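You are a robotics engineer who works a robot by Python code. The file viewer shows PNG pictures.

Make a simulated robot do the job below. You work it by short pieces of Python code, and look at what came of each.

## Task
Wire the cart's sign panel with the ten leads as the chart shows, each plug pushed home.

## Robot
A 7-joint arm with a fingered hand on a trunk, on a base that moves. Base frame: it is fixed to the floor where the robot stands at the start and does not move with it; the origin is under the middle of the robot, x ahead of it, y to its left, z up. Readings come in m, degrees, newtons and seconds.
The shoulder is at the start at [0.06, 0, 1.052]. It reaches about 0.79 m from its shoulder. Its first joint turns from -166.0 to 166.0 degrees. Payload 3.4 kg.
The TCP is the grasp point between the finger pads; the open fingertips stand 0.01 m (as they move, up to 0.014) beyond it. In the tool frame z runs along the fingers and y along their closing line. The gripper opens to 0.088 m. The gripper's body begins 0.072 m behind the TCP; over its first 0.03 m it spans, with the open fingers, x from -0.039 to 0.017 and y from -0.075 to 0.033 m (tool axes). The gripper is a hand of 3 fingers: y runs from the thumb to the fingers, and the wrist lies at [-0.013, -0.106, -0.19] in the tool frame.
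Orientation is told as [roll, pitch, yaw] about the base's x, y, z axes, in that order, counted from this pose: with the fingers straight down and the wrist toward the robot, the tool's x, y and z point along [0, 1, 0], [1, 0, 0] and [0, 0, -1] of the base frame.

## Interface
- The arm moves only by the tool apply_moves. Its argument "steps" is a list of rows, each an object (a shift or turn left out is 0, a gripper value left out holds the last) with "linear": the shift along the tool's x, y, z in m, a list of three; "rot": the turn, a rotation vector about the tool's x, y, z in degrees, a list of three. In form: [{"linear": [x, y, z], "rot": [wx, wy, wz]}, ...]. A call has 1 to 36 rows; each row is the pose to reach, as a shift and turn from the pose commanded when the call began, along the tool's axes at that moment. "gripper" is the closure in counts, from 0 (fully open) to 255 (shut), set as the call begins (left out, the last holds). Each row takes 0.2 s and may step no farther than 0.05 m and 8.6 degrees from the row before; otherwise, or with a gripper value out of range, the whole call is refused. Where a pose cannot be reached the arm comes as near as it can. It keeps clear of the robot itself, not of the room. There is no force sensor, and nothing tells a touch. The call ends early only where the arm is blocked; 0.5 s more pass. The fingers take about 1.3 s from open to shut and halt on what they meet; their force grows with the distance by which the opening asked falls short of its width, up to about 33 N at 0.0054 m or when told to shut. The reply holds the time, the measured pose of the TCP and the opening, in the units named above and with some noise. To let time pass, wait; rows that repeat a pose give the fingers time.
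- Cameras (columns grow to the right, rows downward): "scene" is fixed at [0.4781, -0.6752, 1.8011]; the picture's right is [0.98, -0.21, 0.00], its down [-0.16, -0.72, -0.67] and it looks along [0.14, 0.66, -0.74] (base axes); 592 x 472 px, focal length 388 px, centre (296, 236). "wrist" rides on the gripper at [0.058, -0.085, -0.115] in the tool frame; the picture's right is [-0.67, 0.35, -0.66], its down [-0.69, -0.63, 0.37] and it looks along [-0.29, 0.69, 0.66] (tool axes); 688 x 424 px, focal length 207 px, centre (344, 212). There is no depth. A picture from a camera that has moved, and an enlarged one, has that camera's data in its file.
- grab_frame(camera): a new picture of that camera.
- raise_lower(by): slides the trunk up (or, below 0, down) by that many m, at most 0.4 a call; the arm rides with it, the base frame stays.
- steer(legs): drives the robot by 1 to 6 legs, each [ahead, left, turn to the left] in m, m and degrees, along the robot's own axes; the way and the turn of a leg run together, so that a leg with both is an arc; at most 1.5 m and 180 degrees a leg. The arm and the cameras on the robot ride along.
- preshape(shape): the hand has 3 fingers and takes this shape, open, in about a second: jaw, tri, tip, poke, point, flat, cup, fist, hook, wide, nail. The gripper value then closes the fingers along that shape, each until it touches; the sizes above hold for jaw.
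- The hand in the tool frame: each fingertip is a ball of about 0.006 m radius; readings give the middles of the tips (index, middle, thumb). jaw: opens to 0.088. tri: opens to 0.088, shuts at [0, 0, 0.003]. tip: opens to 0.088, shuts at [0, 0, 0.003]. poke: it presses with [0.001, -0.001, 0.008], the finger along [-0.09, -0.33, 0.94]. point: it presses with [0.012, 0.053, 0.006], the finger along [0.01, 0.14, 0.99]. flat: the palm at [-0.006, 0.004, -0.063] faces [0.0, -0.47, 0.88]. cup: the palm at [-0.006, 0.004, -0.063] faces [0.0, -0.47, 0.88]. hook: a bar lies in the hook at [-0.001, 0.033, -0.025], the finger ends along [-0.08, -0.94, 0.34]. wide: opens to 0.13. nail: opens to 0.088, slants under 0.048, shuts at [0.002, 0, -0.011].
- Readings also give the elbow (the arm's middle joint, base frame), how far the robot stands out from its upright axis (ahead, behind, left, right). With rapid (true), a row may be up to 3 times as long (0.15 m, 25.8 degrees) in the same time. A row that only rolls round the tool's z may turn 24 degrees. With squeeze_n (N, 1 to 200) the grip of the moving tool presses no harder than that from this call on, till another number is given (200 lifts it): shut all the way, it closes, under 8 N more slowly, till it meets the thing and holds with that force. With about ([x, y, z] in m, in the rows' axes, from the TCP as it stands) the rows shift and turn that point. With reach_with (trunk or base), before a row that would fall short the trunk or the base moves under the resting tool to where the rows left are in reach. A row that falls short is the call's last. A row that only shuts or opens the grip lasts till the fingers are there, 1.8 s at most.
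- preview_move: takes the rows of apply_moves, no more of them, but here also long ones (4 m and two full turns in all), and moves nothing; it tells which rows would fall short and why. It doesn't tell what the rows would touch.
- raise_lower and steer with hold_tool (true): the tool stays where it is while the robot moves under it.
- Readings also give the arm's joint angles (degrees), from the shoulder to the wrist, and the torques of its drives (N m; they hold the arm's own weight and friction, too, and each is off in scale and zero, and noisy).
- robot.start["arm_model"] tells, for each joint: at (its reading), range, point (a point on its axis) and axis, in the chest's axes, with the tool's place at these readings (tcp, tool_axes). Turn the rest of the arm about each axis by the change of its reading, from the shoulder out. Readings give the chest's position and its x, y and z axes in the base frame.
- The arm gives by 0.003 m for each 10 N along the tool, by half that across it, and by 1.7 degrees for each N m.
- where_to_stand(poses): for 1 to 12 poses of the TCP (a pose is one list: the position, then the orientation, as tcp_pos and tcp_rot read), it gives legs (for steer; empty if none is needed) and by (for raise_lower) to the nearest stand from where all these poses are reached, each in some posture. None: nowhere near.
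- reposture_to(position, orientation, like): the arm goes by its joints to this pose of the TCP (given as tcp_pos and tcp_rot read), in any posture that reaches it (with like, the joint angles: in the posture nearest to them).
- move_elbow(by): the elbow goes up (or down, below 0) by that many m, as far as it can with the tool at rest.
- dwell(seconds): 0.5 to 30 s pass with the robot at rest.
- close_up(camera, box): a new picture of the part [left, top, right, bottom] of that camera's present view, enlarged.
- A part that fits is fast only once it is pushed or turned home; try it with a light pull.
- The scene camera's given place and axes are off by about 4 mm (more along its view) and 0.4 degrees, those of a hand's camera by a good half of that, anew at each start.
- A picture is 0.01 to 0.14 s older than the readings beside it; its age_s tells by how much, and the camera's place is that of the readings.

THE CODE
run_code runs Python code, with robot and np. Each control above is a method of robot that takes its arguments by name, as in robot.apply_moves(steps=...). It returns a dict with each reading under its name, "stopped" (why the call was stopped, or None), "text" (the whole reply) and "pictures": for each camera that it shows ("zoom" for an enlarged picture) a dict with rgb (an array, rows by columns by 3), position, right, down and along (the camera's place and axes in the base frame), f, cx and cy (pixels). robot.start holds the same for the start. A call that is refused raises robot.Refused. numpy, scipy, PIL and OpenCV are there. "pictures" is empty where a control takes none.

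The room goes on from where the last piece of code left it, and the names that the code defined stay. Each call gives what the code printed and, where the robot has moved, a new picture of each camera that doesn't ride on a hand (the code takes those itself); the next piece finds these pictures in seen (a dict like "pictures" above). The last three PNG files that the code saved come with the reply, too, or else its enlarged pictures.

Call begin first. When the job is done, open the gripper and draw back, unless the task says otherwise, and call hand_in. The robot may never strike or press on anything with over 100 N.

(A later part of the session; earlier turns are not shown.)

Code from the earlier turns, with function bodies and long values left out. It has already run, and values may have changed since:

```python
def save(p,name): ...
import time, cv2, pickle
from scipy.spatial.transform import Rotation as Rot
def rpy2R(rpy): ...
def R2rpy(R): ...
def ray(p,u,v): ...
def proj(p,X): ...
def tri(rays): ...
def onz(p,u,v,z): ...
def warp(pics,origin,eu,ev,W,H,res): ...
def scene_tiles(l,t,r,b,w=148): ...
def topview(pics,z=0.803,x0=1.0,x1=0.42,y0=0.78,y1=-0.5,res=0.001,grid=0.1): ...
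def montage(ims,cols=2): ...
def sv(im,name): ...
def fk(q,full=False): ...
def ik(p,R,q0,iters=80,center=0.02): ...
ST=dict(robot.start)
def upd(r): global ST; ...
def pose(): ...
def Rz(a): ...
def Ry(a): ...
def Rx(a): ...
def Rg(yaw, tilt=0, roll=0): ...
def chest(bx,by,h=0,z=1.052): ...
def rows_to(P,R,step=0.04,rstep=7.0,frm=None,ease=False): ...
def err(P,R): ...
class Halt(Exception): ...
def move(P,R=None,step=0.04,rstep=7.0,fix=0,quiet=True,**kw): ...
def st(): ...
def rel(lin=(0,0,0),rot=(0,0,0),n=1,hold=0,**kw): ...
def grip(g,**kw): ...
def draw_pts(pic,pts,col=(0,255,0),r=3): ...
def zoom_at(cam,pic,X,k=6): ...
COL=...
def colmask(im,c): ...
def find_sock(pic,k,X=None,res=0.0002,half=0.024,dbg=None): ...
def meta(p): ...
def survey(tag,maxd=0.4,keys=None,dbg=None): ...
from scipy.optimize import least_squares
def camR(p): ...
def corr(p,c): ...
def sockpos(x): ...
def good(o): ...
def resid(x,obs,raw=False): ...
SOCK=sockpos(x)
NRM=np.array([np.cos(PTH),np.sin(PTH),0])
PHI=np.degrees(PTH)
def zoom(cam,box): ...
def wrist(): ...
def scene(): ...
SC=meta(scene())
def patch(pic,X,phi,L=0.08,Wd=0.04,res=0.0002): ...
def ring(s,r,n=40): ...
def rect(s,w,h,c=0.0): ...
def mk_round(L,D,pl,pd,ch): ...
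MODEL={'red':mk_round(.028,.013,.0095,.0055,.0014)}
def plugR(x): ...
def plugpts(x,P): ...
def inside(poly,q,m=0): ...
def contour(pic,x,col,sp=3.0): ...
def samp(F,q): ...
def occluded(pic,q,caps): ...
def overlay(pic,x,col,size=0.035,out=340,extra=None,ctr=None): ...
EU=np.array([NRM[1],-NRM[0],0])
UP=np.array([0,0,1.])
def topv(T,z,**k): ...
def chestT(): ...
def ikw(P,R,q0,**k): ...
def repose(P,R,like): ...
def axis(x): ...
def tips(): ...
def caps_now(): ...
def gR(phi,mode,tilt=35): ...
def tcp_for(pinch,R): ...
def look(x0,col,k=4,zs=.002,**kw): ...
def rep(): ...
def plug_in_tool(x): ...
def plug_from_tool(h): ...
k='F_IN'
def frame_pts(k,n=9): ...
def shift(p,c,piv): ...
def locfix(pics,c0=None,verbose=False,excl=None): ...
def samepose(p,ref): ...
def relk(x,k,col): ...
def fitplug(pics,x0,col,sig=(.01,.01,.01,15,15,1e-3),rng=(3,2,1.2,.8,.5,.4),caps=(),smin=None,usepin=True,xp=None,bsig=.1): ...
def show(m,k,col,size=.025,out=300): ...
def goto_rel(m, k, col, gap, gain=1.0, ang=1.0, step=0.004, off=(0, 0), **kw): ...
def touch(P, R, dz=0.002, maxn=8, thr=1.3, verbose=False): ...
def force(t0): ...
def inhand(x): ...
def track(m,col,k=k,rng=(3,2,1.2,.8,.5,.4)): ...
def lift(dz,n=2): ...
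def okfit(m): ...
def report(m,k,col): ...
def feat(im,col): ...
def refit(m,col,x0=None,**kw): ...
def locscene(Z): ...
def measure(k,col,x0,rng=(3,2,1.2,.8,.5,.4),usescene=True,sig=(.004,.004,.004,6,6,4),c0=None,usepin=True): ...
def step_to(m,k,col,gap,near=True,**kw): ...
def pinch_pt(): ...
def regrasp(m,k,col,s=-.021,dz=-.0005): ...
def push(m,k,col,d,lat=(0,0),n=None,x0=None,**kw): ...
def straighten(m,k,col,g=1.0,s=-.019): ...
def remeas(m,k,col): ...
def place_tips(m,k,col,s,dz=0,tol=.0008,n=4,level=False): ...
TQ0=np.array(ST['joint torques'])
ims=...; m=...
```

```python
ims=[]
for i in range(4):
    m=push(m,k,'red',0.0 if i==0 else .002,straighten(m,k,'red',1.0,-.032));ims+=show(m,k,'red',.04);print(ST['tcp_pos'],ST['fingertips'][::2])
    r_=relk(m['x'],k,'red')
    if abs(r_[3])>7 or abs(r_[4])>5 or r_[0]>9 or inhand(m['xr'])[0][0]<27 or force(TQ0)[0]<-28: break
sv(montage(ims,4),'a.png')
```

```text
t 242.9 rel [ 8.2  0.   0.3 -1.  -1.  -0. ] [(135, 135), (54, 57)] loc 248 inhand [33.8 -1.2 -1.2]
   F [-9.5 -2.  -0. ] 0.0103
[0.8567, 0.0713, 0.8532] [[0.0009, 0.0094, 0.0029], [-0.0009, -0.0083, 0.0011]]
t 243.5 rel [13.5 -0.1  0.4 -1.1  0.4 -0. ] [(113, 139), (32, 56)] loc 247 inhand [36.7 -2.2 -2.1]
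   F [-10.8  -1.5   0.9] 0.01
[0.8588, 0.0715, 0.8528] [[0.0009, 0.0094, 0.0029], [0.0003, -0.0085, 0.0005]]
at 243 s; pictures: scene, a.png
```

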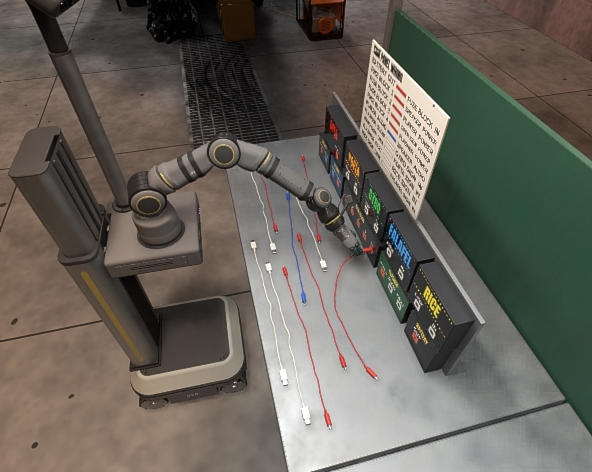

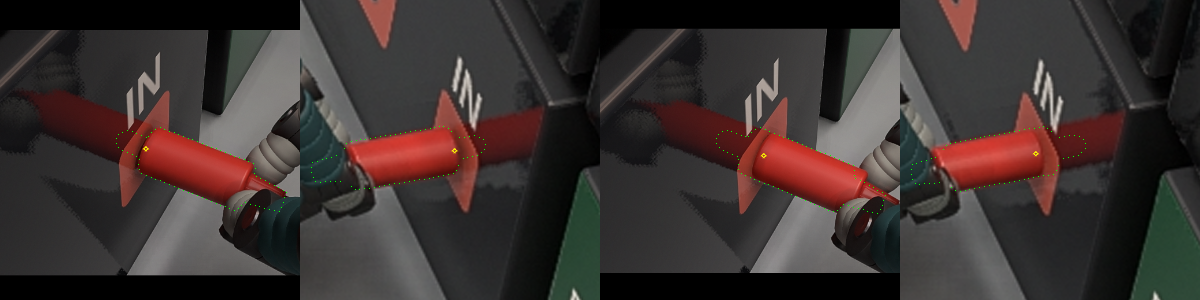

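```python
for i in range(2):
    rel(pose()[1].T@(0.0025*NRM),n=2,hold=1);print(ST['tcp_pos'],force(TQ0).round(1))
rel(pose()[1].T@(-0.010*NRM),n=3);grip(185)
rel(pose()[1].T@(-0.012*NRM+0.012*UP),n=3)
def seated(k,col,c0=None):
    x0=np.r_[SOCK[k]-.0005*NRM,PHI,0,0]
    W=wrist();c,piv,li=locfix([W,samepose(zoom_at('wrist',W,SOCK[k],3),W)],c0);x0[:3]-=shift(dict(W,position=x0[:3]),c,piv)['position']-x0[:3]
    m=measure(k,col,x0,c0=c,usepin=False,sig=(.003,.0005,.0005,2,2,2),rng=(1.5,1.2,.8,.5,.4));report(m,k,col);return m
m=seated(k,'red')
sv(montage([overlay(m[z],m['x'],None,.03,450,ctr=SOCK[k]-.012*NRM) for z in('Zw','Zs')]+show(m,k,'red',.04,450)[:1],3),'a.png')
```

```text
[0.8589, 0.0692, 0.8527] [-14.   -2.1   0.7]
[0.8632, 0.0701, 0.8528] [-12.   -1.2   2.6]
t 248.6 rel [ 9.4 -0.1  0.4 -2.3  0.9 -0. ] [(127, 137), (46, 55)] loc 246 inhand [ 45.1  -0.9 -12.2]
at 249 s; pictures: scene, a.png
```

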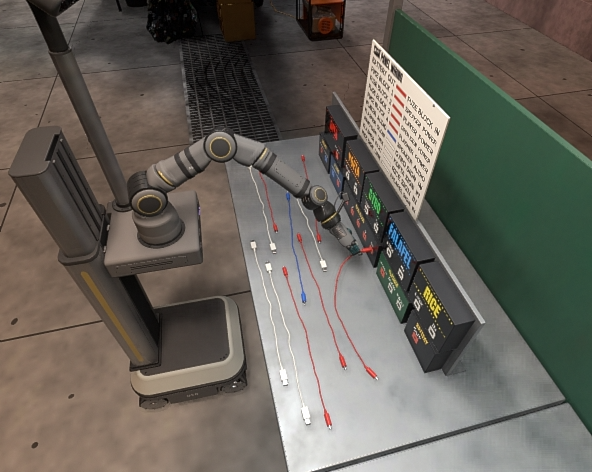

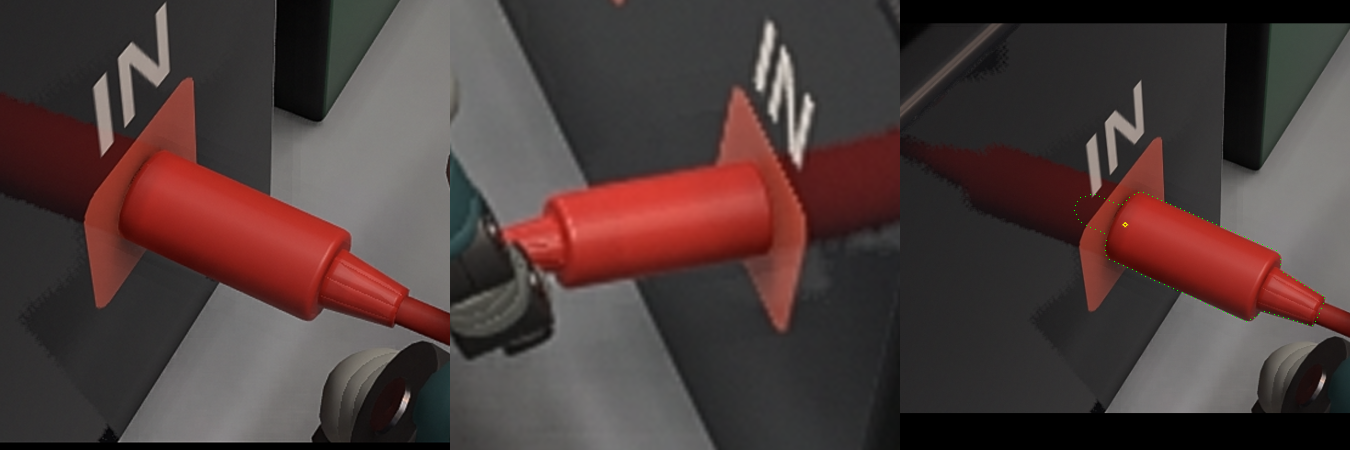

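```python
DONE=['F_IN']
def tv(xr=(0.95,0.47),yr=(0.78,-0.48),res=0.00125,z=0.804,name='t.png'):
    cs=np.array([[a,b,z] for a in xr for b in yr]);q=proj(SC,cs);l,t=np.maximum(q.min(0)-4,0);r,b=np.minimum(q.max(0)+4,[592,472])
    n=2 if b-t>170 else 1;ps=[]
    ys=np.linspace(yr[0],yr[1],n+1)
    for i in range(n):
        q=proj(SC,np.array([[a,b_,z] for a in xr for b_ in (ys[i]+.02,ys[i+1]-.02)]));l,t=np.maximum(q.min(0)-3,0);r,b=np.minimum(q.max(0)+3,[592,472]);ps.append(zoom('scene',[l,t,r,b]))
    im=topview(ps,z,xr[0],xr[1],yr[0],yr[1],res);sv(im,name);return im
p,R=pose();move(p-0.04*NRM+0.09*UP,R)
move([0.74,0.10,1.02],Rg(-70,-25))
r=upd(robot.steer(legs=[[0.04,-0.25,0]]));st()
tv(yr=(0.3,-0.48),res=.001)
for phi in (0,-30,-55,-75,-90):
  for P in ([0.775,-0.3,0.807],[0.7,-0.3,0.807],[0.7,-0.1,0.807]):
    q,e=ikw(P,gR(phi,'rev'),[0,50,-20,80,-30,40,120]);print(phi,P[:2],q.round(0),round(e,3))
```

```text
t 253.9 tcp [0.7783, -0.1539, 1.0206] [25.1, 0.4, -70.2] w 0.0246 q [2.2, 13.4, -11.6, 103.5, 144.6, -28.4, -87.8] base [0.2193, 0.0023, -0.4] chest z 1.0515 elbow [0.3732, -0.0083, 1.2984]
0 [0.775, -0.3] [ -4.  58. -38.  97.   4.  -8.  91.] 0.0
0 [0.7, -0.3] [ -4.  51. -40. 115.  -1. -20.  91.] 0.0
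0 [0.7, -0.1] [-57.  59. -55. 128.  32.  -5.  95.] 0.0
-30 [0.775, -0.3] [-22.  80. -63.  82.  27.  28. 114.] 0.0
-30 [0.7, -0.3] [-28.  73. -61. 104.  33.  15. 104.] 0.0
-30 [0.7, -0.1] [-67.  84. -70. 111.  41.  39. 121.] 0.0
-55 [0.775, -0.3] [-13.  90. -68.  55.  24.  62. 139.] 0.0
-55 [0.7, -0.3] [-27.  87. -71.  85.  34.  48. 128.] 0.0
-55 [0.7, -0.1] [-57.  90. -74.  91.  39.  67. 141.] 0.0
-75 [0.775, -0.3] [ 14.  98. -41.   4.  -4.  97. 161.] 0.018
-75 [0.7, -0.3] [-16.  92. -73.  63.  33.  73. 146.] 0.0
-75 [0.7, -0.1] [-45.  92. -75.  73.  40.  87. 156.] 0.0
-90 [0.775, -0.3] [ 15.  97. -33.   4.  -5. 106. 170.] 0.055
-90 [0.7, -0.3] [ -1.  94. -72.  38.  32.  93. 161.] 0.0
-90 [0.7, -0.1] [-34.  93. -75.  58.  42. 101. 169.] 0.0
at 254 s; pictures: scene, t.png
```

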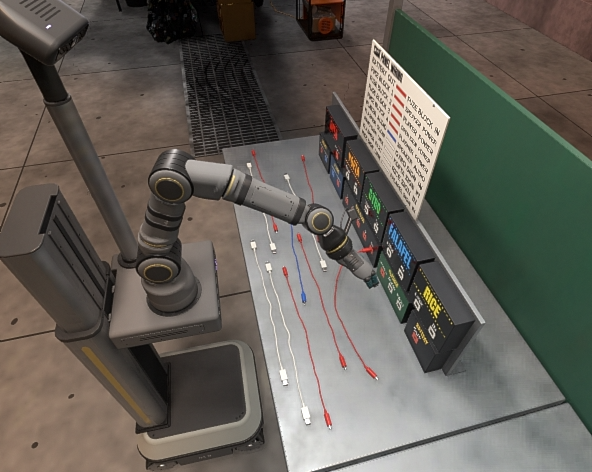

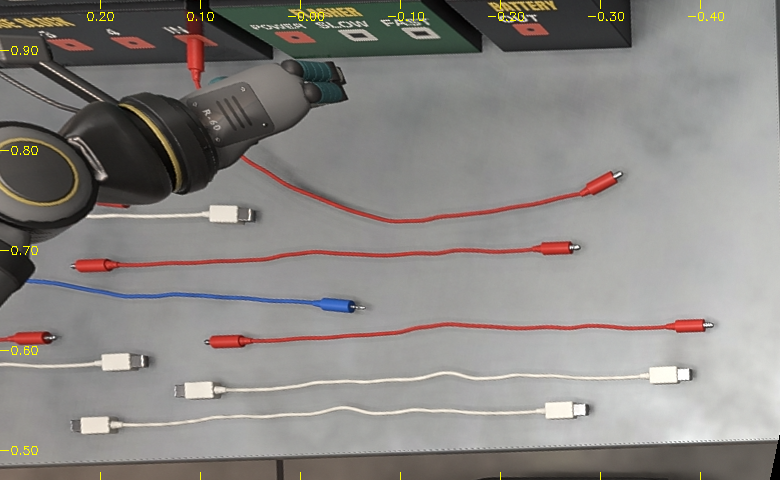

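```python
def base_to(x,y,**kw):
    bx,by,h=ST['robot x, y, heading'];d=Rz(-h)@np.array([x-bx,y-by,0])
    if np.linalg.norm(d)<.015: return
    upd(robot.steer(legs=[[float(d[0]),float(d[1]),0.0 if abs(h)<1.5 else float(-h)]],**kw))
def chain(poses):
    # rows for preview: several poses in turn, all from the present pose
    p0,Rc=pose();rows=[];pp,Rp=p0,Rc
    for P,R in poses:
        w=Rot.from_matrix(Rp.T@R).as_rotvec(degrees=True);n=int(max(1,np.ceil(np.linalg.norm(np.array(P)-pp)/.08),np.ceil(np.linalg.norm(w)/20)))
        for i in range(1,n+1):
            Pi=pp+(np.array(P)-pp)*i/n;Ri=Rp@Rot.from_rotvec(w*i/n,degrees=True).as_matrix()
            rows.append({'linear':[float(v) for v in Rc.T@(Pi-p0)],'rot':[float(v) for v in Rot.from_matrix(Rc.T@Ri).as_rotvec(degrees=True)]})
        pp,Rp=np.array(P),R
    return rows
def preview(poses):
    t=robot.preview_move(steps=chain(poses))['text'];ok=t.startswith('every row is in reach')
    if not ok: print('PREVIEW:',t[:400])
    return ok
move([0.70,-0.15,1.12],Rg(-70,-25))
base_to(0.22,-0.10)
p,R=pose()
repose(p,Rg(-90,-30),[-10,10,-20,100,-30,30,110])
x0=np.array([0.773,-0.313,0.804,-60,0,0]);R=gR(-60,'rev')
print(preview([(x0[:3]+[0,0,.12],R),(x0[:3]-.018*axis(x0),R),(SOCK['BAT']-.05*NRM,gR(PHI,'rev')),(SOCK['BAT']-.02*NRM,gR(PHI,'rev'))]))
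```

```text
t 260.9 tcp [0.7009, -0.2536, 1.1192] [29.9, -0.1, -89.9] w 0.0246 q [-13.0, -6.6, -19.3, 109.0, -46.5, 53.0, 114.0] base [0.2239, -0.1001, -0.3] chest z 1.0501 elbow [0.285, -0.1142, 1.3167]
True
at 261 s; pictures: scene
```

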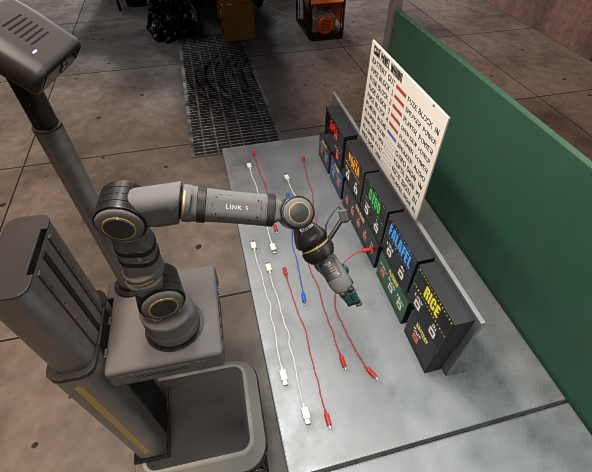

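```python
TZ=0.7975
def look(x0,col,k=4,zs=.0007,rng=(6,4,3,2,1.2,.8,.5,.4),ps=2,**kw):
    W=wrist();Z=zoom_at('wrist',W,plugpts(np.array(x0,float),np.array([[-.012,0,0]]))[0],k)
    x,info,sd=fitplug([Z],x0,col,sig=(.02,.02,zs,20,ps,2 if col=='white' else 1e-3),rng=rng,caps=caps_now(),bsig=.2,**kw)
    return x,info,sd,Z
GOPEN={'red':178,'blue':178,'white':165}
def hover(x0,col,mode='rev',tilt=35,high=.10):
    x0=np.array(x0,float);R=gR(x0[3],mode,tilt);pin=x0[:3]-.019*axis(x0)
    off=-.022*axis(x0) if mode=='rev' else .02*axis(x0)
    if high: move(pin+off+[0,0,high],R,gripper=GOPEN[col])
    move(pin+off+[0,0,.035],R,gripper=GOPEN[col])
    x,info,sd,Z=look(x0,col);print('look',x,info)
    return x,info,Z
def take(x,col,mode='rev',tilt=35,s=-.019,sq=5,up=.012,dphi=0):
    x=x.copy();x[4]=0;pin=x[:3]+s*axis(x);R=gR(x[3]+dphi,mode,tilt)
    P=tcp_for([pin[0],pin[1],TZ+.0095],R)
    ok=touch(P,R)
    x1,info,sd,Z1=look(x,col,5,zs=.002,rng=(3,2,1.2,.8,.5,.4));print('down',ok,ST['tcp_pos'],inhand(x1),info)
    lift(-0.001,1);grip(255,squeeze_n=sq);x1,info,sd,Z1=look(x1,col,5,zs=.002,rng=(4,3,2,1.2,.8,.5,.4));HP=plug_in_tool(x1)
    lift(up,3)
    x2,info,sd,Z2=look(plug_from_tool(HP),col,5,zs=.001,ps=3,rng=(3,2,1.2,.8,.5,.4));print('lifted',inhand(x2),info,ST['gripper_width'])
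    return x2,info,[overlay(Z1,x1,col,.03,300),overlay(Z2,x2,col,.03,300)]
x,info,Z=hover(x0,'red');ims=[overlay(Z,x,'red',.03,300)]
assert info[0][0]>.6*info[0][1]
x2,info,im2=take(x,'red');sv(montage(ims+im2,3),'a.png');st()
```

```text
look [  0.771   -0.3156   0.8039 -63.6142  -1.7667   0.    ] [(192, 202, -0.13)]
down True [0.7612, -0.2961, 0.8105] (array([20.8,  0.5, -4.4]), array([-63.5,  -1.6,   0. ])) [(195, 265, -0.05)]
lifted (array([21.4,  2. , -3.1]), array([-61.5,  -3.7,  -0.1])) [(165, 238, -0.1)] 0.0029
t 273.0 tcp [0.7625, -0.2954, 0.8161] [35.1, -0.1, -153.3] w 0.0029 q [-8.0, 68.6, -22.2, 60.2, -25.1, 74.9, 172.3] base [0.2239, -0.1001, -0.3] chest z 1.0503 elbow [0.5343, -0.0813, 1.1182]
at 273 s; pictures: scene, a.png
```

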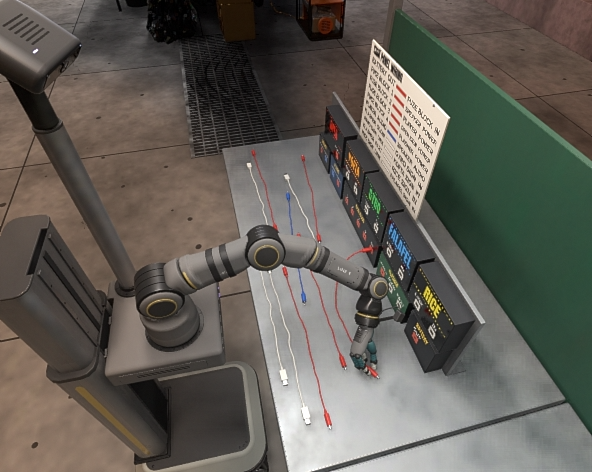

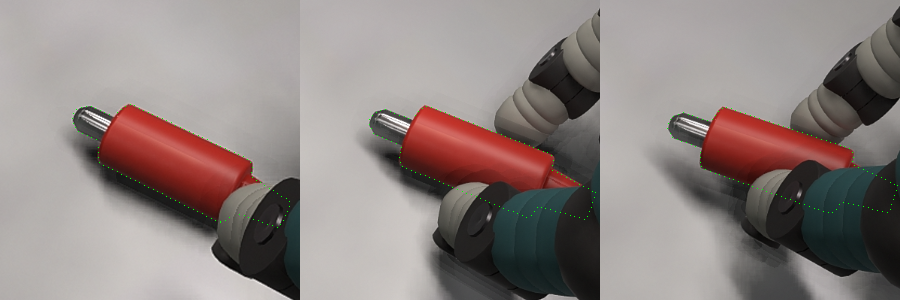

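```python
OFF={'red':(.00015,.00045),'blue':(.00015,.00045),'white':(.0001,.0004)}
def carry(x,k,col,via=None,gap=.035,step=.015,rstep=4.5,tilt=35):
    HP=plug_in_tool(x);R=gR(PHI,'rev',tilt);p,_=pose()
    P=SOCK[k]-(gap+MODEL[col]['pl'])*NRM-R@HP[0]
    if p[2]<.84: move(p+[0,0,.845-p[2]],step=.012)
    for Pv,Rv in (via or []): move(Pv,Rv,step=step,rstep=rstep)
    move(P,R,step=step,rstep=rstep)
    m=measure(k,col,plug_from_tool(HP),rng=(5,3,2,1.2,.8,.5,.4),sig=(.004,.004,.004,8,6,5));report(m,k,col)
    return m
def align(m,k,col,tol=.75,maxn=6):
    o=OFF[col];ims=[]
    m=step_to(m,k,col,.020,near=False,ang=.9,off=o,step=.006);ims+=show(m,k,col)
    m=step_to(m,k,col,.009,ang=.5,off=o)
    m=step_to(m,k,col,.0035,ang=0,off=o,gain=.9)
    for i in range(maxn):
        r=relk(m['x'],k,col);e=np.hypot(r[1]-o[0]*1e3,r[2]-o[1]*1e3)
        if e<tol and r[0]>-3.0 or r[0]>.8: break
        m=step_to(m,k,col,.0018 if e<2 else .003,ang=0,off=o,gain=.7)
    ims+=show(m,k,col)
    return m,ims
k='BAT';col='red'
m=carry(x2,k,col,via=[([0.78,-0.27,0.85],gR(-30,'rev'))]);ims=show(m,k,col)
assert okfit(m)
m,i2=align(m,k,col);sv(montage(ims+i2,4),'a.png');st()
```

```text
t 278.4 rel [-34.6  -0.3  -2.4   1.1  -2.2   0. ] [(140, 152), (103, 105)] loc 105 inhand [21.7  1.8 -3.7]
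t 279.6 rel [-20.2   0.4   0.6   0.3  -0.1   0. ] [(127, 150), (94, 107)] loc 140 inhand [21.1  1.6 -4.3]
t 280.8 rel [-8.8  0.2  0.3  0.4  0.1  0. ] [(102, 102), (66, 68)] loc 130 inhand [19.8  2.3 -2.6]
t 281.5 rel [-3.5 -0.1  0.8  0.3  0.2  0. ] [(101, 105), (67, 68)] loc 125 inhand [21.6  2.3 -3.9]
t 282.2 rel [-1.4  0.3  0.5  0.4  0.2  0. ] [(103, 103), (65, 68)] loc 126 inhand [20.2  2.3 -4.8]
t 282.2 tcp [0.8682, -0.2534, 0.8544] [36.9, 0.1, -88.8] w 0.0051 q [-18.0, 54.7, -32.7, 86.3, -49.3, 17.5, 150.9] base [0.2239, -0.1001, -0.3] chest z 1.0511 elbow [0.5065, -0.0509, 1.1804]
at 282 s; pictures: scene, a.png
```

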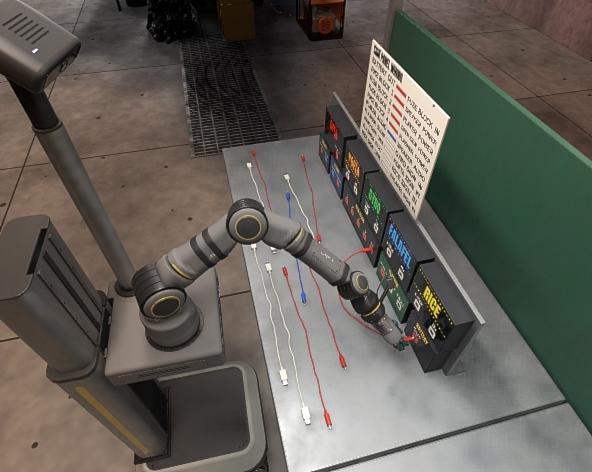

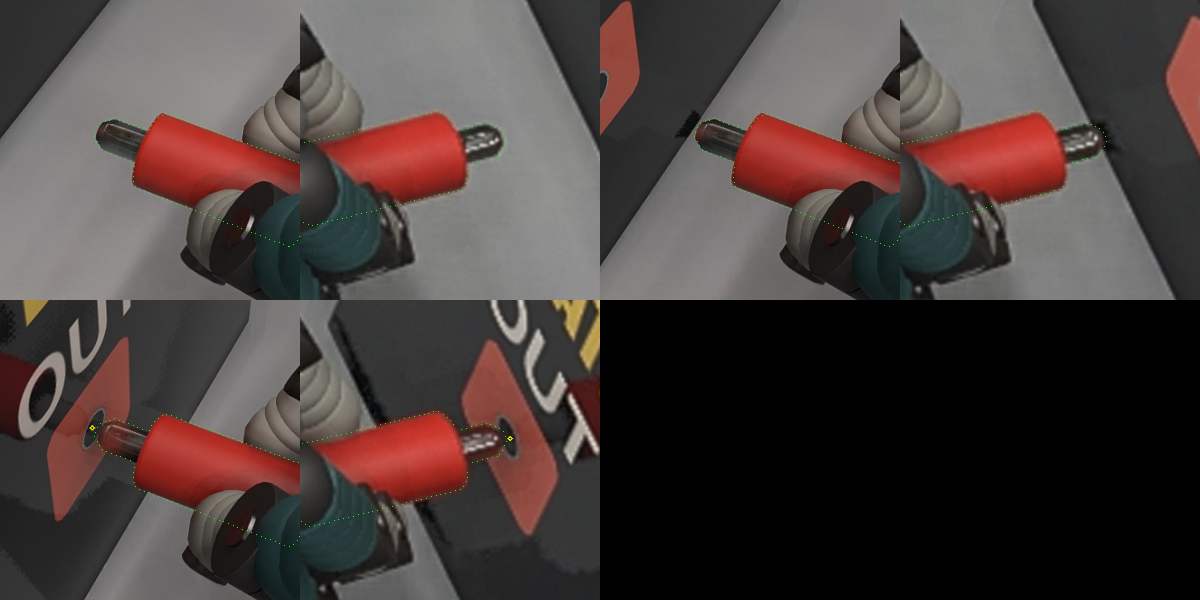

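```python
def coarse(pics,k,col,x,deps,das,caps):
    # tip in the hole: grid over depth, yaw, pitch; scores the body's outline
    pl=MODEL[col]['pl'];o=OFF[col];T=SOCK[k]-o[0]*EU+o[1]*UP;dat=[]
    for p in pics:
        ppm=p['f']/((x[:3]-p['position'])@p['along'])/1000
        P,q,n,j=contour(p,x,col,max(1.,ppm*.7));ok=(j!=1)
        if ppm>3.2: ok&=~occluded(p,q,caps)
        F=feat(p['rgb'],col) if col!='white' else np.clip(p['rgb'].astype(np.float32).mean(2)/140,0,1.3)
        dat.append((p,P[ok],n[ok],cv2.GaussianBlur(F,(0,0),max(.7,ppm*.25)),max(1.,ppm*.45)))
    best=(-1e9,None)
    for d in deps:
        for a in das:
            for b in das:
                y=x.copy();y[3]+=a;y[4]+=b;y[:3]=T+(d-pl)*axis(y);sc=-0.002*(a*a+b*b)*.1
                for p,P,n,F,h in dat:
                    q=proj(p,plugpts(y,P))[None];sc+=np.clip(samp(F,q-n[None]*h)-samp(F,q+n[None]*h),0,.4).mean()
                if sc>best[0]: best=(sc,y)
    return best[1]
def inhole(m,k,col,dlo=-.002,dhi=.005,da=6,lat=(0,0)):
    x=m['x'].copy();pl=MODEL[col]['pl'];d0=relk(x,k,col)[0]/1000;x[3]-=np.degrees(lat[0]/.035);x[4]-=np.degrees(lat[1]/.035)
    W=wrist();Zw=samepose(zoom_at('wrist',W,SOCK[k]-.014*NRM,4.5),W)
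    c,piv,li=locfix([W,Zw],m['c']);Zc=shift(Zw,c,piv);Zs,_,_=locscene(zoom_at('scene',SC,SOCK[k],6));caps=caps_now()
    deps=np.arange(max(min(d0+dlo,pl-.002),-.001),min(d0+dhi,pl+.0004)+1e-6,.0006)
    x0=coarse([Zc,Zs],k,col,x,deps,np.arange(-da,da+.1,1.5),caps)
    x,info,sd=fitplug([Zc,Zs],x0,col,sig=(.001,.0006,.0006,2,2,2 if col=='white' else 1e-3),rng=(1,.7,.5,.4),caps=caps,usepin=False)
    xr=x.copy();xr[:3]=x[:3]-(shift(dict(W,position=x[:3]),c,piv)['position']-x[:3])
    m2=dict(x=x,xr=xr,info=info,sd=sd,c=c,li=li,Zw=Zc,Zs=Zs,W=W);m2['F']=force(TQ0)
    print('t',ST['t'],'in',relk(x,k,col).round(1),[i[:2] for i in info],'inhand',inhand(xr)[0],'F',m2['F'].round(0))
    return m2
def push(m,k,col,d,lat=(0,0),n=None,**kw):
    v=d*NRM-lat[0]*EU+lat[1]*UP
    rel(pose()[1].T@v,n=n or max(1,int(np.linalg.norm(v)/.002)),hold=1,**kw)
    return inhole(m,k,col,dlo=min(d,0)-.0015,dhi=max(d,0)+.004,lat=lat)
def straighten(m,k,col,g=1.0,s=-.019):
    x=m['x'];o=OFF[col];pp=x[:3]+s*axis(x)-(SOCK[k]-o[0]*EU+o[1]*UP)
    return np.array((g*(pp@EU),-g*pp[2]))
def enter(m,k,col,goal=3.8,maxn=6):
    global TQ0
    TQ0=np.array(ST['joint torques']);r=relk(m['x'],k,col)
    m=push(m,k,col,.0025-r[0]/1000)
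    for i in range(maxn):
        r=relk(m['x'],k,col)
        if m['info'][0][0]<.5*m['info'][0][1]: print('poor fit');break
        if r[0]>goal or (m['F'][0]<-5.5 and max(abs(r[3]),abs(r[4]))<2.5) or inhand(m['xr'])[0][0]<15.5: break
        big=max(abs(r[3]),abs(r[4]))>3
        m=push(m,k,col,.0005 if big else .002,straighten(m,k,col,.8))
    return m
m=enter(m,k,col);sv(montage(show(m,k,col,.035,400)),'a.png')
```

```text
t 282.7 in [1.  0.4 0.7 2.1 2.1 0. ] [(117, 158), (80, 194)] inhand [21.2  1.1 -2.9] F [-2.  0.  1.]
t 283.2 in [1.8 0.3 0.6 1.3 0.1 0. ] [(119, 171), (68, 194)] inhand [21.   0.7 -3.3] F [-3. -0.  0.]
t 284.0 in [2.9 0.4 0.6 0.2 0.3 0. ] [(115, 142), (72, 193)] inhand [20.1  4.1 -3.1] F [-4. -1. -0.]
t 284.7 in [3.6 0.3 0.7 0.9 1.  0. ] [(116, 168), (68, 194)] inhand [18.6  2.1 -3. ] F [-6. -1.  0.]
at 285 s; pictures: scene, a.png
```

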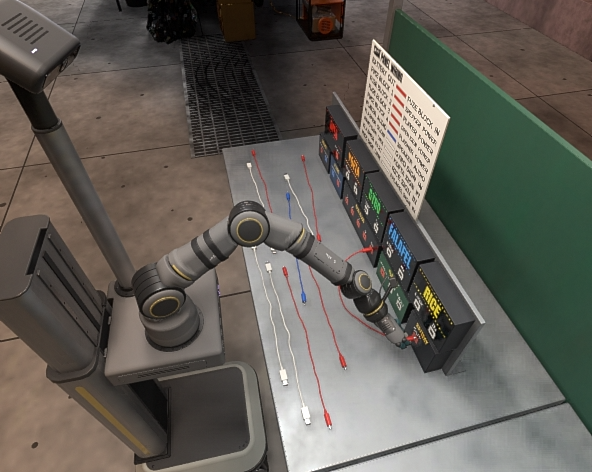

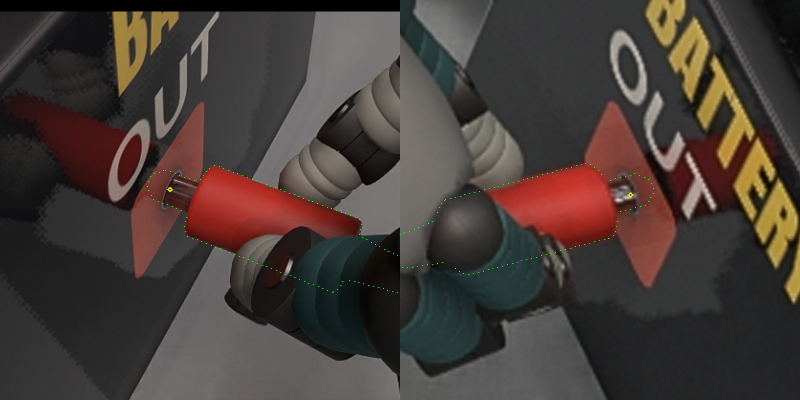

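```python
import inspect
CBAR=np.array([-.001,.0005,-.0005,.001,-.002,.003])
def locfix(pics,c0=None):
    global CBAR
    c=CBAR.copy() if c0 is None else c0.copy();piv=pics[0]['position'];loose=c0 is None
    Gs=[{cl:cv2.GaussianBlur(colmask(p['rgb'],cl),(0,0),.6) for cl in('red','blue','white')} for p in pics]
    for rr in (3.5,2,1,.6):
        data=[]
        for p0,G in zip(pics,Gs):
            p=shift(p0,c,piv);h,w=p['rgb'].shape[:2]
            for k in SOCK:
                d=SOCK[k]-p['position'];z=d@p['along']
                if z<.02 or np.linalg.norm(d)>.33: continue
                P,T=frame_pts(k);q=proj(p,P);ok=(q[:,0]>6)&(q[:,0]<w-6)&(q[:,1]>6)&(q[:,1]<h-6)
                if ok.sum()<4: continue
                P,T,q=P[ok],T[ok],q[ok];tg=proj(p,P+np.cross(T,NRM)*1e-4)-q;tg/=np.linalg.norm(tg,axis=1)[:,None];n=np.c_[tg[:,1],-tg[:,0]]
                no=proj(p,P+T*1e-4)-q;n*=np.sign((n*no).sum(1))[:,None]
                ppm=p['f']/z/1000;Rr=max(1.5,rr*ppm);s=np.arange(-Rr,Rr+.01,.25);Q=q[:,None]+n[:,None]*s[None,:,None];F=G[COL[k]]
                g=samp(F,Q-n[:,None]*.8)-samp(F,Q+n[:,None]*.8);b=(g*np.exp(-.5*(s/Rr/1.2)**2)).argmax(1);gm=g[np.arange(len(b)),b]
                wn=np.maximum(g-.5*gm[:,None],0)*(abs(s[None]-s[b][:,None])<=3);sb=(wn*s).sum(1)/(wn.sum(1)+1e-9)
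                wt=np.clip((gm-6)/8,0,1)*(b>0)*(b<len(s)-1)
                if (wt>.5).mean()<.4: continue
                data.append((p0,k,P,q+n*sb[:,None],n,wt,ppm))
        if not data: return c,piv,{}
        def res(y):
            o=[]
            for p0,k,P,q,n,wt,ppm in data:
                e=((proj(shift(p0,y,piv),P)-q)*n).sum(1)/ppm;cc=max(rr*.3,.3/ppm)
                o.append(wt*np.sign(e)*np.sqrt(np.log1p((e/cc)**2))*cc/max(.4,.8/ppm))
            return np.concatenate(o+[(y-CBAR)[:3]/(.0015 if loose else .0007),(y-CBAR)[3:]/(.003 if loose else .002)])
        c=least_squares(res,c,x_scale=.001,max_nfev=10).x
    info={}
    for p0,k,P,q,n,wt,ppm in data:
        e=((proj(shift(p0,c,piv),P)-q)*n).sum(1)/ppm;info[k]=info.get(k,0)+int(((wt>.5)&(abs(e)<max(.25,.4/ppm))).sum())
    if sum(info.values())>50: CBAR=CBAR+(c-CBAR)*(.8 if loose else .3)
    return c,piv,info
def place_tips(m,k,col,s,dz=0,tol=.0009,n=5):
    for i in range(n):
        xr=m['xr'];d=xr[:3]+s*axis(xr)+dz*UP-pinch_pt()
        if abs(d[2])<tol and abs(d@EU)<tol*1.6 and abs(d@NRM)<.002: break
        if np.linalg.norm(d)<.004: d*=.7
        rel(pose()[1].T@d,n=max(1,int(np.linalg.norm(d)/.004)));m=inhole(m,k,col,-.002,.001,4.5)
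    return m
def behind(m,k,col,gclose=236):
    global TQ0
    rel(pose()[1].T@(-.0015*NRM),n=1)
    grip(192 if col!='white' else 175);m=inhole(m,k,col,-.003,.001,12)
    m=place_tips(m,k,col,-MODEL[col]['L']-.008,dz=.0005)
    grip(gclose,squeeze_n=4);TQ0=np.array(ST['joint torques']);m=inhole(m,k,col,-.002,.001,6)
    return m
def seat(m,k,col,maxn=12,fmax=22):
    pl=MODEL[col]['pl']*1000;L=MODEL[col]['L'];home=0
    for i in range(maxn):
        r=relk(m['x'],k,col);ih=inhand(m['xr'])[0];big=max(abs(r[3]),abs(r[4]))
        if m['info'][0][0]<.45*m['info'][0][1]: print('poor fit');return m,False
        if r[0]>pl-.6:
            home+=1
            if home>=2 or m['F'][0]<-12: return m,True
        if ih[0]<L*1000-1 or m['F'][0]<-fmax: print('slipped or hard');return m,False
        m=push(m,k,col,.0005 if big>3.5 else .002 if big>2 else .003,straighten(m,k,col,.8,-L-.004) if not home else (0,0))
    return m,False
def leave(k,col,m):
    rel(pose()[1].T@(-0.009*NRM),n=3);grip(190)
    rel(pose()[1].T@(-0.008*NRM+0.014*UP),n=3)
    m=inhole(m,k,col,-.003,.003,4.5)
    return m,[overlay(m[z],m['x'],None,.028,300,ctr=SOCK[k]-.012*NRM) for z in('Zw','Zs')]
m=behind(m,k,col);ims=show(m,k,col,.04)
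m,ok=seat(m,k,col);print(ok)
if ok: m,i2=leave(k,col,m)
else: i2=show(m,k,col,.04)
sv(montage(ims+i2,4),'a.png')
```

```text
t 286.6 in [ 3.7  0.3  0.3 -0.4  2.   0. ] [(114, 197), (86, 197)] inhand [16.7  1.2 -4.5] F [ 1. -1. -1.]
t 287.8 in [ 3.7  0.4 -0.1 -0.2  1.3  0. ] [(205, 231), (177, 197)] inhand [36.4 -0.2  0.1] F [ 2. -1. -1.]
t 289.1 in [ 3.7  0.3 -0.1  0.6  0.5  0. ] [(178, 187), (164, 193)] inhand [36.4 -0.9  0.4] F [0. 0. 0.]
t 289.7 in [ 3.7  0.2  0.1  0.8 -0.2  0. ] [(177, 185), (156, 195)] inhand [35.3 -1.6 -0.8] F [-2. -0. -1.]
t 290.2 in [ 3.7  0.3 -0.   0.1 -1.   0. ] [(178, 187), (145, 194)] inhand [35.2 -0.3 -0.5] F [-5. -0. -0.]
t 290.8 in [ 4.4  0.4 -0.   2.4 -1.3  0. ] [(177, 183), (136, 192)] inhand [31.9 -0.5 -1. ] F [-8. -2. -0.]
t 291.4 in [ 5.1  0.4 -0.   1.8 -0.2  0. ] [(176, 183), (133, 194)] inhand [32.8 -0.5 -0.6] F [-11.  -1.  -0.]
t 292.0 in [ 8.5  0.3  0.  -0.2  0.2  0. ] [(181, 187), (136, 192)] inhand [30.3 -2.5 -0. ] F [-9. -2. -1.]
t 292.5 in [ 9.6  0.2  0.3  0.2 -0.1  0. ] [(176, 187), (128, 193)] inhand [33.3 -1.6  0.7] F [-13.  -1.  -0.]
True
t 295.9 in [ 9.4  0.2  0.  -1.1 -0.7  0. ] [(182, 200), (168, 192)] inhand [ 43.1  -0.1 -13.9] F [ 1. -0. -0.]
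at 296 s; pictures: scene, a.png
```

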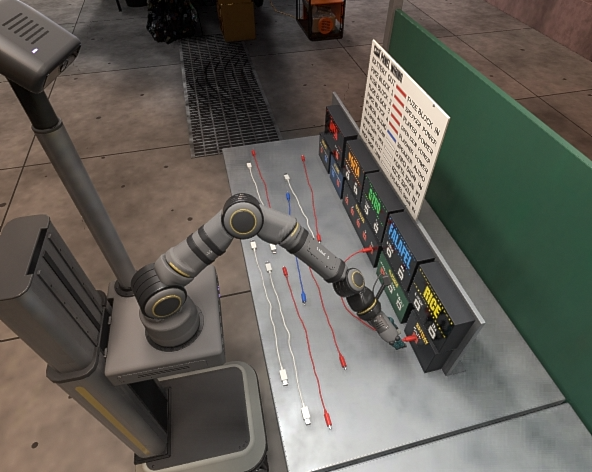

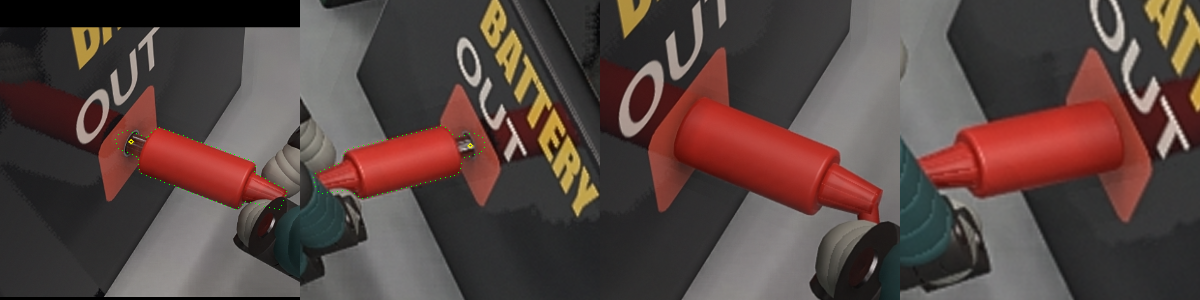

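```python
DONE.append('BAT')
p,R=pose();move(p-0.01*NRM+0.03*UP,R,step=.01)
W=wrist();a=zoom_at('wrist',W,SOCK[k]-.04*NRM,2.5)['rgb']
move(p-0.05*NRM+0.12*UP,R)
b=zoom_at('scene',SC,SOCK[k]-.05*NRM+[0,.03,0],4)['rgb']
sv(montage([a,b]),'a.png')
move([0.72,-0.1,1.05],Rg(-60,-25));base_to(0.2,0.25);st()
tv(res=.0011);
```

```text
t 302.4 tcp [0.6945, 0.2468, 1.0503] [25.1, 0.1, -60.3] w 0.0254 q [-34.2, -5.7, -23.9, 119.3, -47.9, 40.2, 108.9] base [0.1978, 0.2432, -0.3] chest z 1.0508 elbow [0.2742, 0.2334, 1.3108]
at 302 s; pictures: scene, a.png, t.png
```

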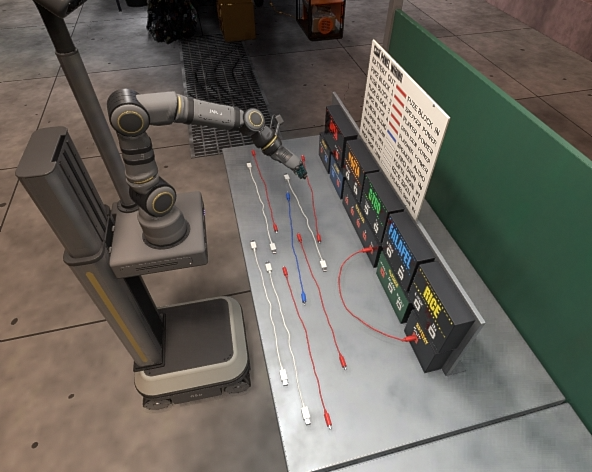

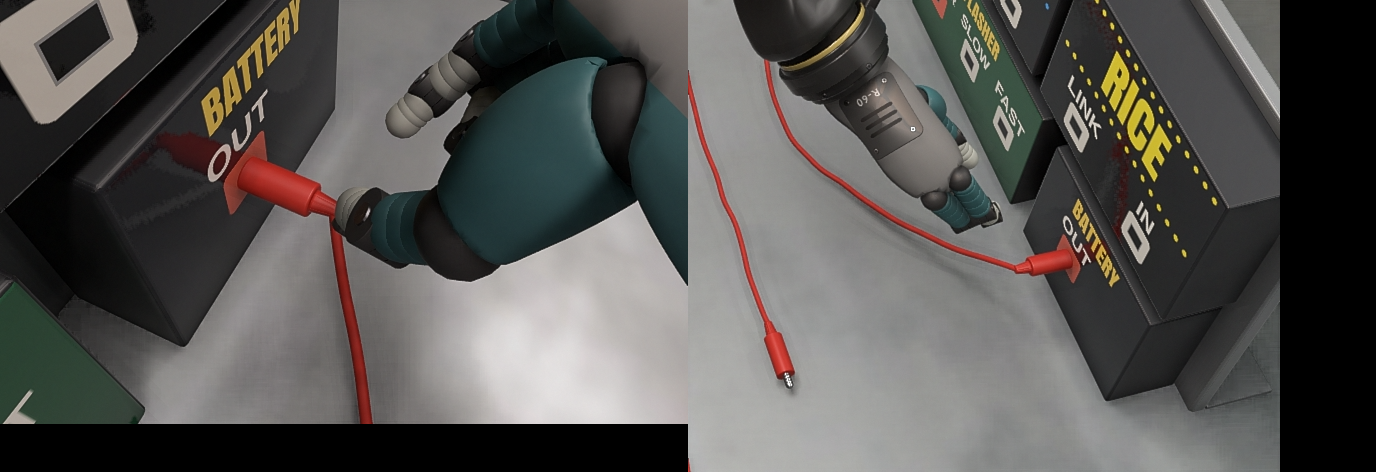

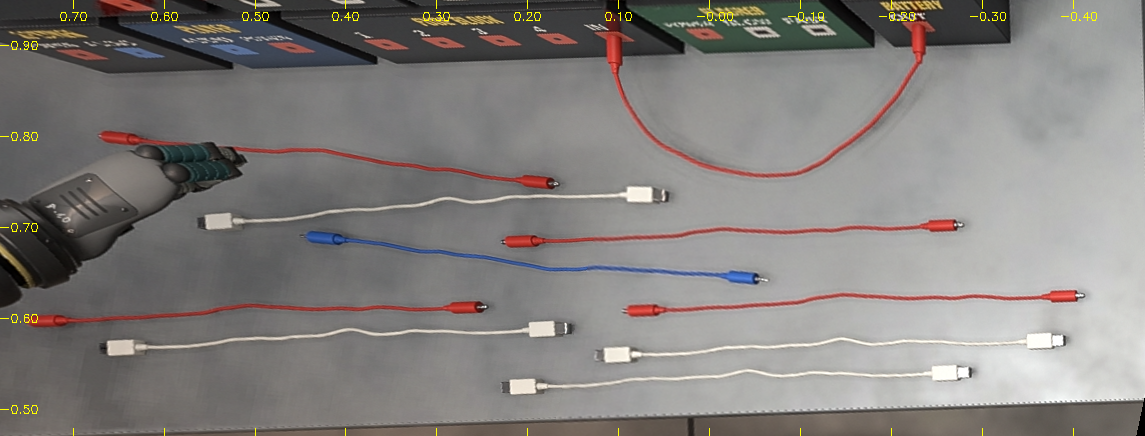

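```python
def take(x,col,mode='rev',tilt=35,s=-.019,sq=5,up=.016,dphi=0):
    x=x.copy();x[4]=0;pin=x[:3]+s*axis(x);R=gR(x[3]+dphi,mode,tilt)
    P=tcp_for([pin[0],pin[1],TZ+(.0095 if tilt>15 else .007)],R)
    ok=touch(P,R)
    x1,info,sd,Z1=look(x,col,5,zs=.001,rng=(3,2,1.2,.8,.5,.4));print('down',ok,ST['tcp_pos'],inhand(x1),info)
    rel(pose()[1].T@np.array([0,0,-.001]),n=1);grip(255,squeeze_n=sq);rel(hold=2)
    x1,info,sd,Z1=look(x1,col,5,zs=.001,rng=(4,3,2,1.2,.8,.5,.4));HP=plug_in_tool(x1)
    lift(up,4)
    x2,info,sd,Z2=look(plug_from_tool(HP),col,5,zs=.001,ps=3,rng=(3,2,1.2,.8,.5,.4));print('lifted',inhand(x2),info,ST['gripper_width'])
    return x2,info,[overlay(Z1,x1,col,.03,300),overlay(Z2,x2,col,.03,300)]
def pick(x0,col,mode='rev',tilt=35,high=.10,**kw):
    x,info,Z=hover(x0,col,mode,tilt,high);ims=[overlay(Z,x,col,.03,300)]
    if info[0][0]<.55*info[0][1]: sv(overlay(Z,x,col,.05,500),'a.png');raise Halt('look failed')
    x2,info,im2=take(x,col,mode,tilt,**kw)
    return x2,info,ims+im2
base_to(0.18,0.68)
k='SPK_P';col='red';x0=np.array([0.7995,0.664,0.804,84,0,0]);R=gR(84,'rev')
print(preview([(x0[:3]+[0,0,.12],R),(x0[:3]-.018*axis(x0),R),(SOCK[k]-.05*NRM,gR(PHI,'rev')),(SOCK[k]-.02*NRM,gR(PHI,'rev'))]))
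move([0.76,0.64,1.0],R)
x2,info,ims=pick(x0,col);sv(montage(ims,3),'a.png');st()
```

```text
True
look [ 0.8016  0.6653  0.8039 83.5227 -0.8401  0.    ] [(177, 203, -0.2)]
down True [0.7995, 0.6451, 0.8103] (array([17. , -0.4, -4.2]), array([83.2, -1.1,  0. ])) [(195, 283, -0.06)]
lifted (array([18.5,  1.6, -3.7]), array([85.9, -2.1,  0.3])) [(153, 206, -0.06)] 0.0036
t 319.0 tcp [0.7995, 0.6446, 0.8216] [34.9, 0.0, -6.6] w 0.0036 q [8.8, 54.3, -12.3, 84.5, 91.6, 41.2, -69.8] base [0.1811, 0.6831, -0.6] chest z 1.0497 elbow [0.4668, 0.6394, 1.1769]
at 319 s; pictures: scene, a.png
```

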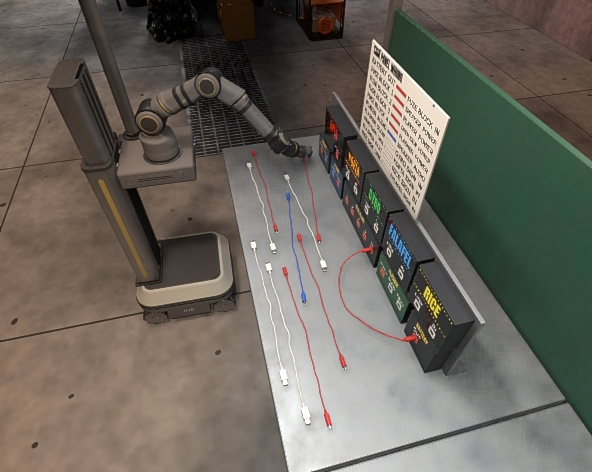

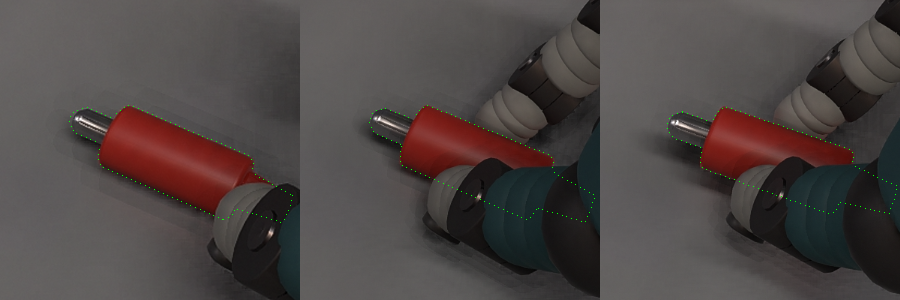

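```python
def aligned(m,k,col,tol=1.0):
    r=relk(m['x'],k,col);o=OFF[col];return np.hypot(r[1]-o[0]*1e3,r[2]-o[1]*1e3)<tol and r[0]>-3.2
m=carry(x2,k,col,via=[([0.79,0.64,0.85],gR(45,'rev'))]);ims=show(m,k,col)
assert okfit(m)
m,i2=align(m,k,col);ims+=i2
if aligned(m,k,col): m=enter(m,k,col);ims+=show(m,k,col)
sv(montage(ims,4),'a.png');st()
```

```text
t 325.7 rel [-36.8   2.1  -0.5   3.6   2.4   0. ] [(132, 140), (39, 67)] loc 169 inhand [17.1  2.6 -2.8]
t 327.0 rel [-21.   -0.7   0.5   0.5   0.5   0. ] [(128, 141), (33, 68)] loc 159 inhand [17.4  3.9 -3.6]
t 328.2 rel [-8.7  0.3  0.1  0.4  0.6  0. ] [(77, 87), (24, 42)] loc 152 inhand [15.9  2.5 -2.8]
t 329.1 rel [-3.2  0.6  1.   0.4  1.   0. ] [(75, 89), (24, 43)] loc 154 inhand [17.5  2.1 -3.6]
t 330.5 rel [-2.3  0.1  0.2  0.   1.5  0. ] [(74, 87), (23, 43)] loc 156 inhand [15.7  2.6 -4.7]
t 332.6 in [ 6.2 -0.5  0.8 -6.   3.   0. ] [(0, 65), (0, 125)] inhand [20.5  5.3 -3. ] F [ 1. -1. -1.]
poor fit
t 332.6 tcp [0.8491, 0.6269, 0.8549] [32.9, -0.2, -91.3] w 0.0 q [-21.4, 58.2, -24.0, 72.0, 140.5, -38.0, -37.3] base [0.1811, 0.6831, -0.6] chest z 1.0501 elbow [0.466, 0.7547, 1.1581]
at 333 s; pictures: scene, a.png
```

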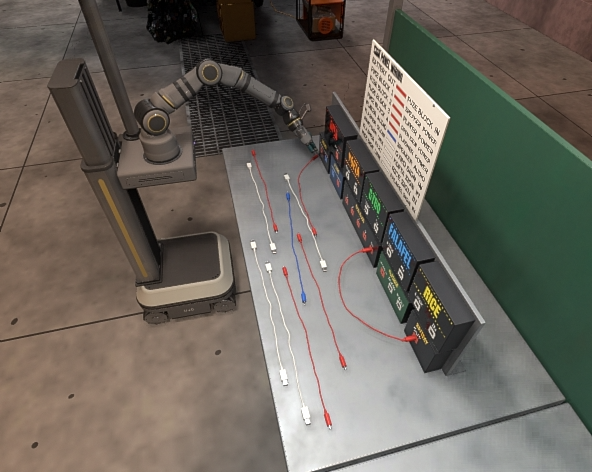

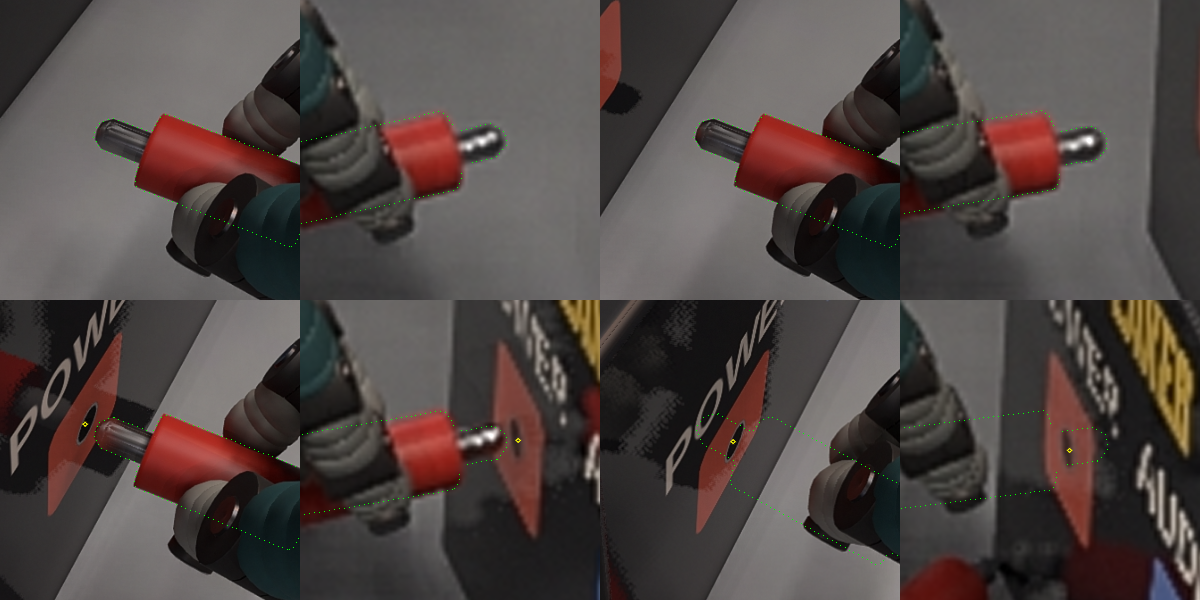

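```python
p,R=pose();move(p-0.035*NRM+[0,0,.01],gR(PHI,'rev'),step=.012)
upd(robot.preshape(shape='nail'));grip(178)
PIN=np.array([.001,0,-.011])
def tcp_for(pinch,R): return np.array(pinch)-R@PIN
def pinch_pt():
    p,R=pose();return p+R@PIN
def inhand(x):
    d=x[:3]-pinch_pt();a=axis(x).copy();a[2]=0;a/=np.linalg.norm(a)
    return (np.array([d@a,d@np.cross(UP,a),d[2]])*1000).round(1),x[3:6].round(1)
W=wrist();Zw=zoom_at('wrist',W,[0.85,0.62,0.804],2.5);Zs=zoom_at('scene',SC,[0.84,0.6,0.806],6)
sv(montage([Zw['rgb'],Zs['rgb']]),'a.png');st();print(ST['fingertips'])
```

```text
t 337.5 tcp [0.8137, 0.6251, 0.864] [34.6, -0.2, -88.5] w 0.0267 q [-28.4, 50.1, -30.1, 89.0, 133.7, -28.6, -28.9] base [0.1811, 0.6831, -0.6] chest z 1.0501 elbow [0.4399, 0.7707, 1.1944]
[[0.0012, 0.0193, -0.0108], [-0.0081, -0.0029, -0.0398], [0.0011, -0.0203, -0.0118]]
at 337 s; pictures: scene, a.png
```

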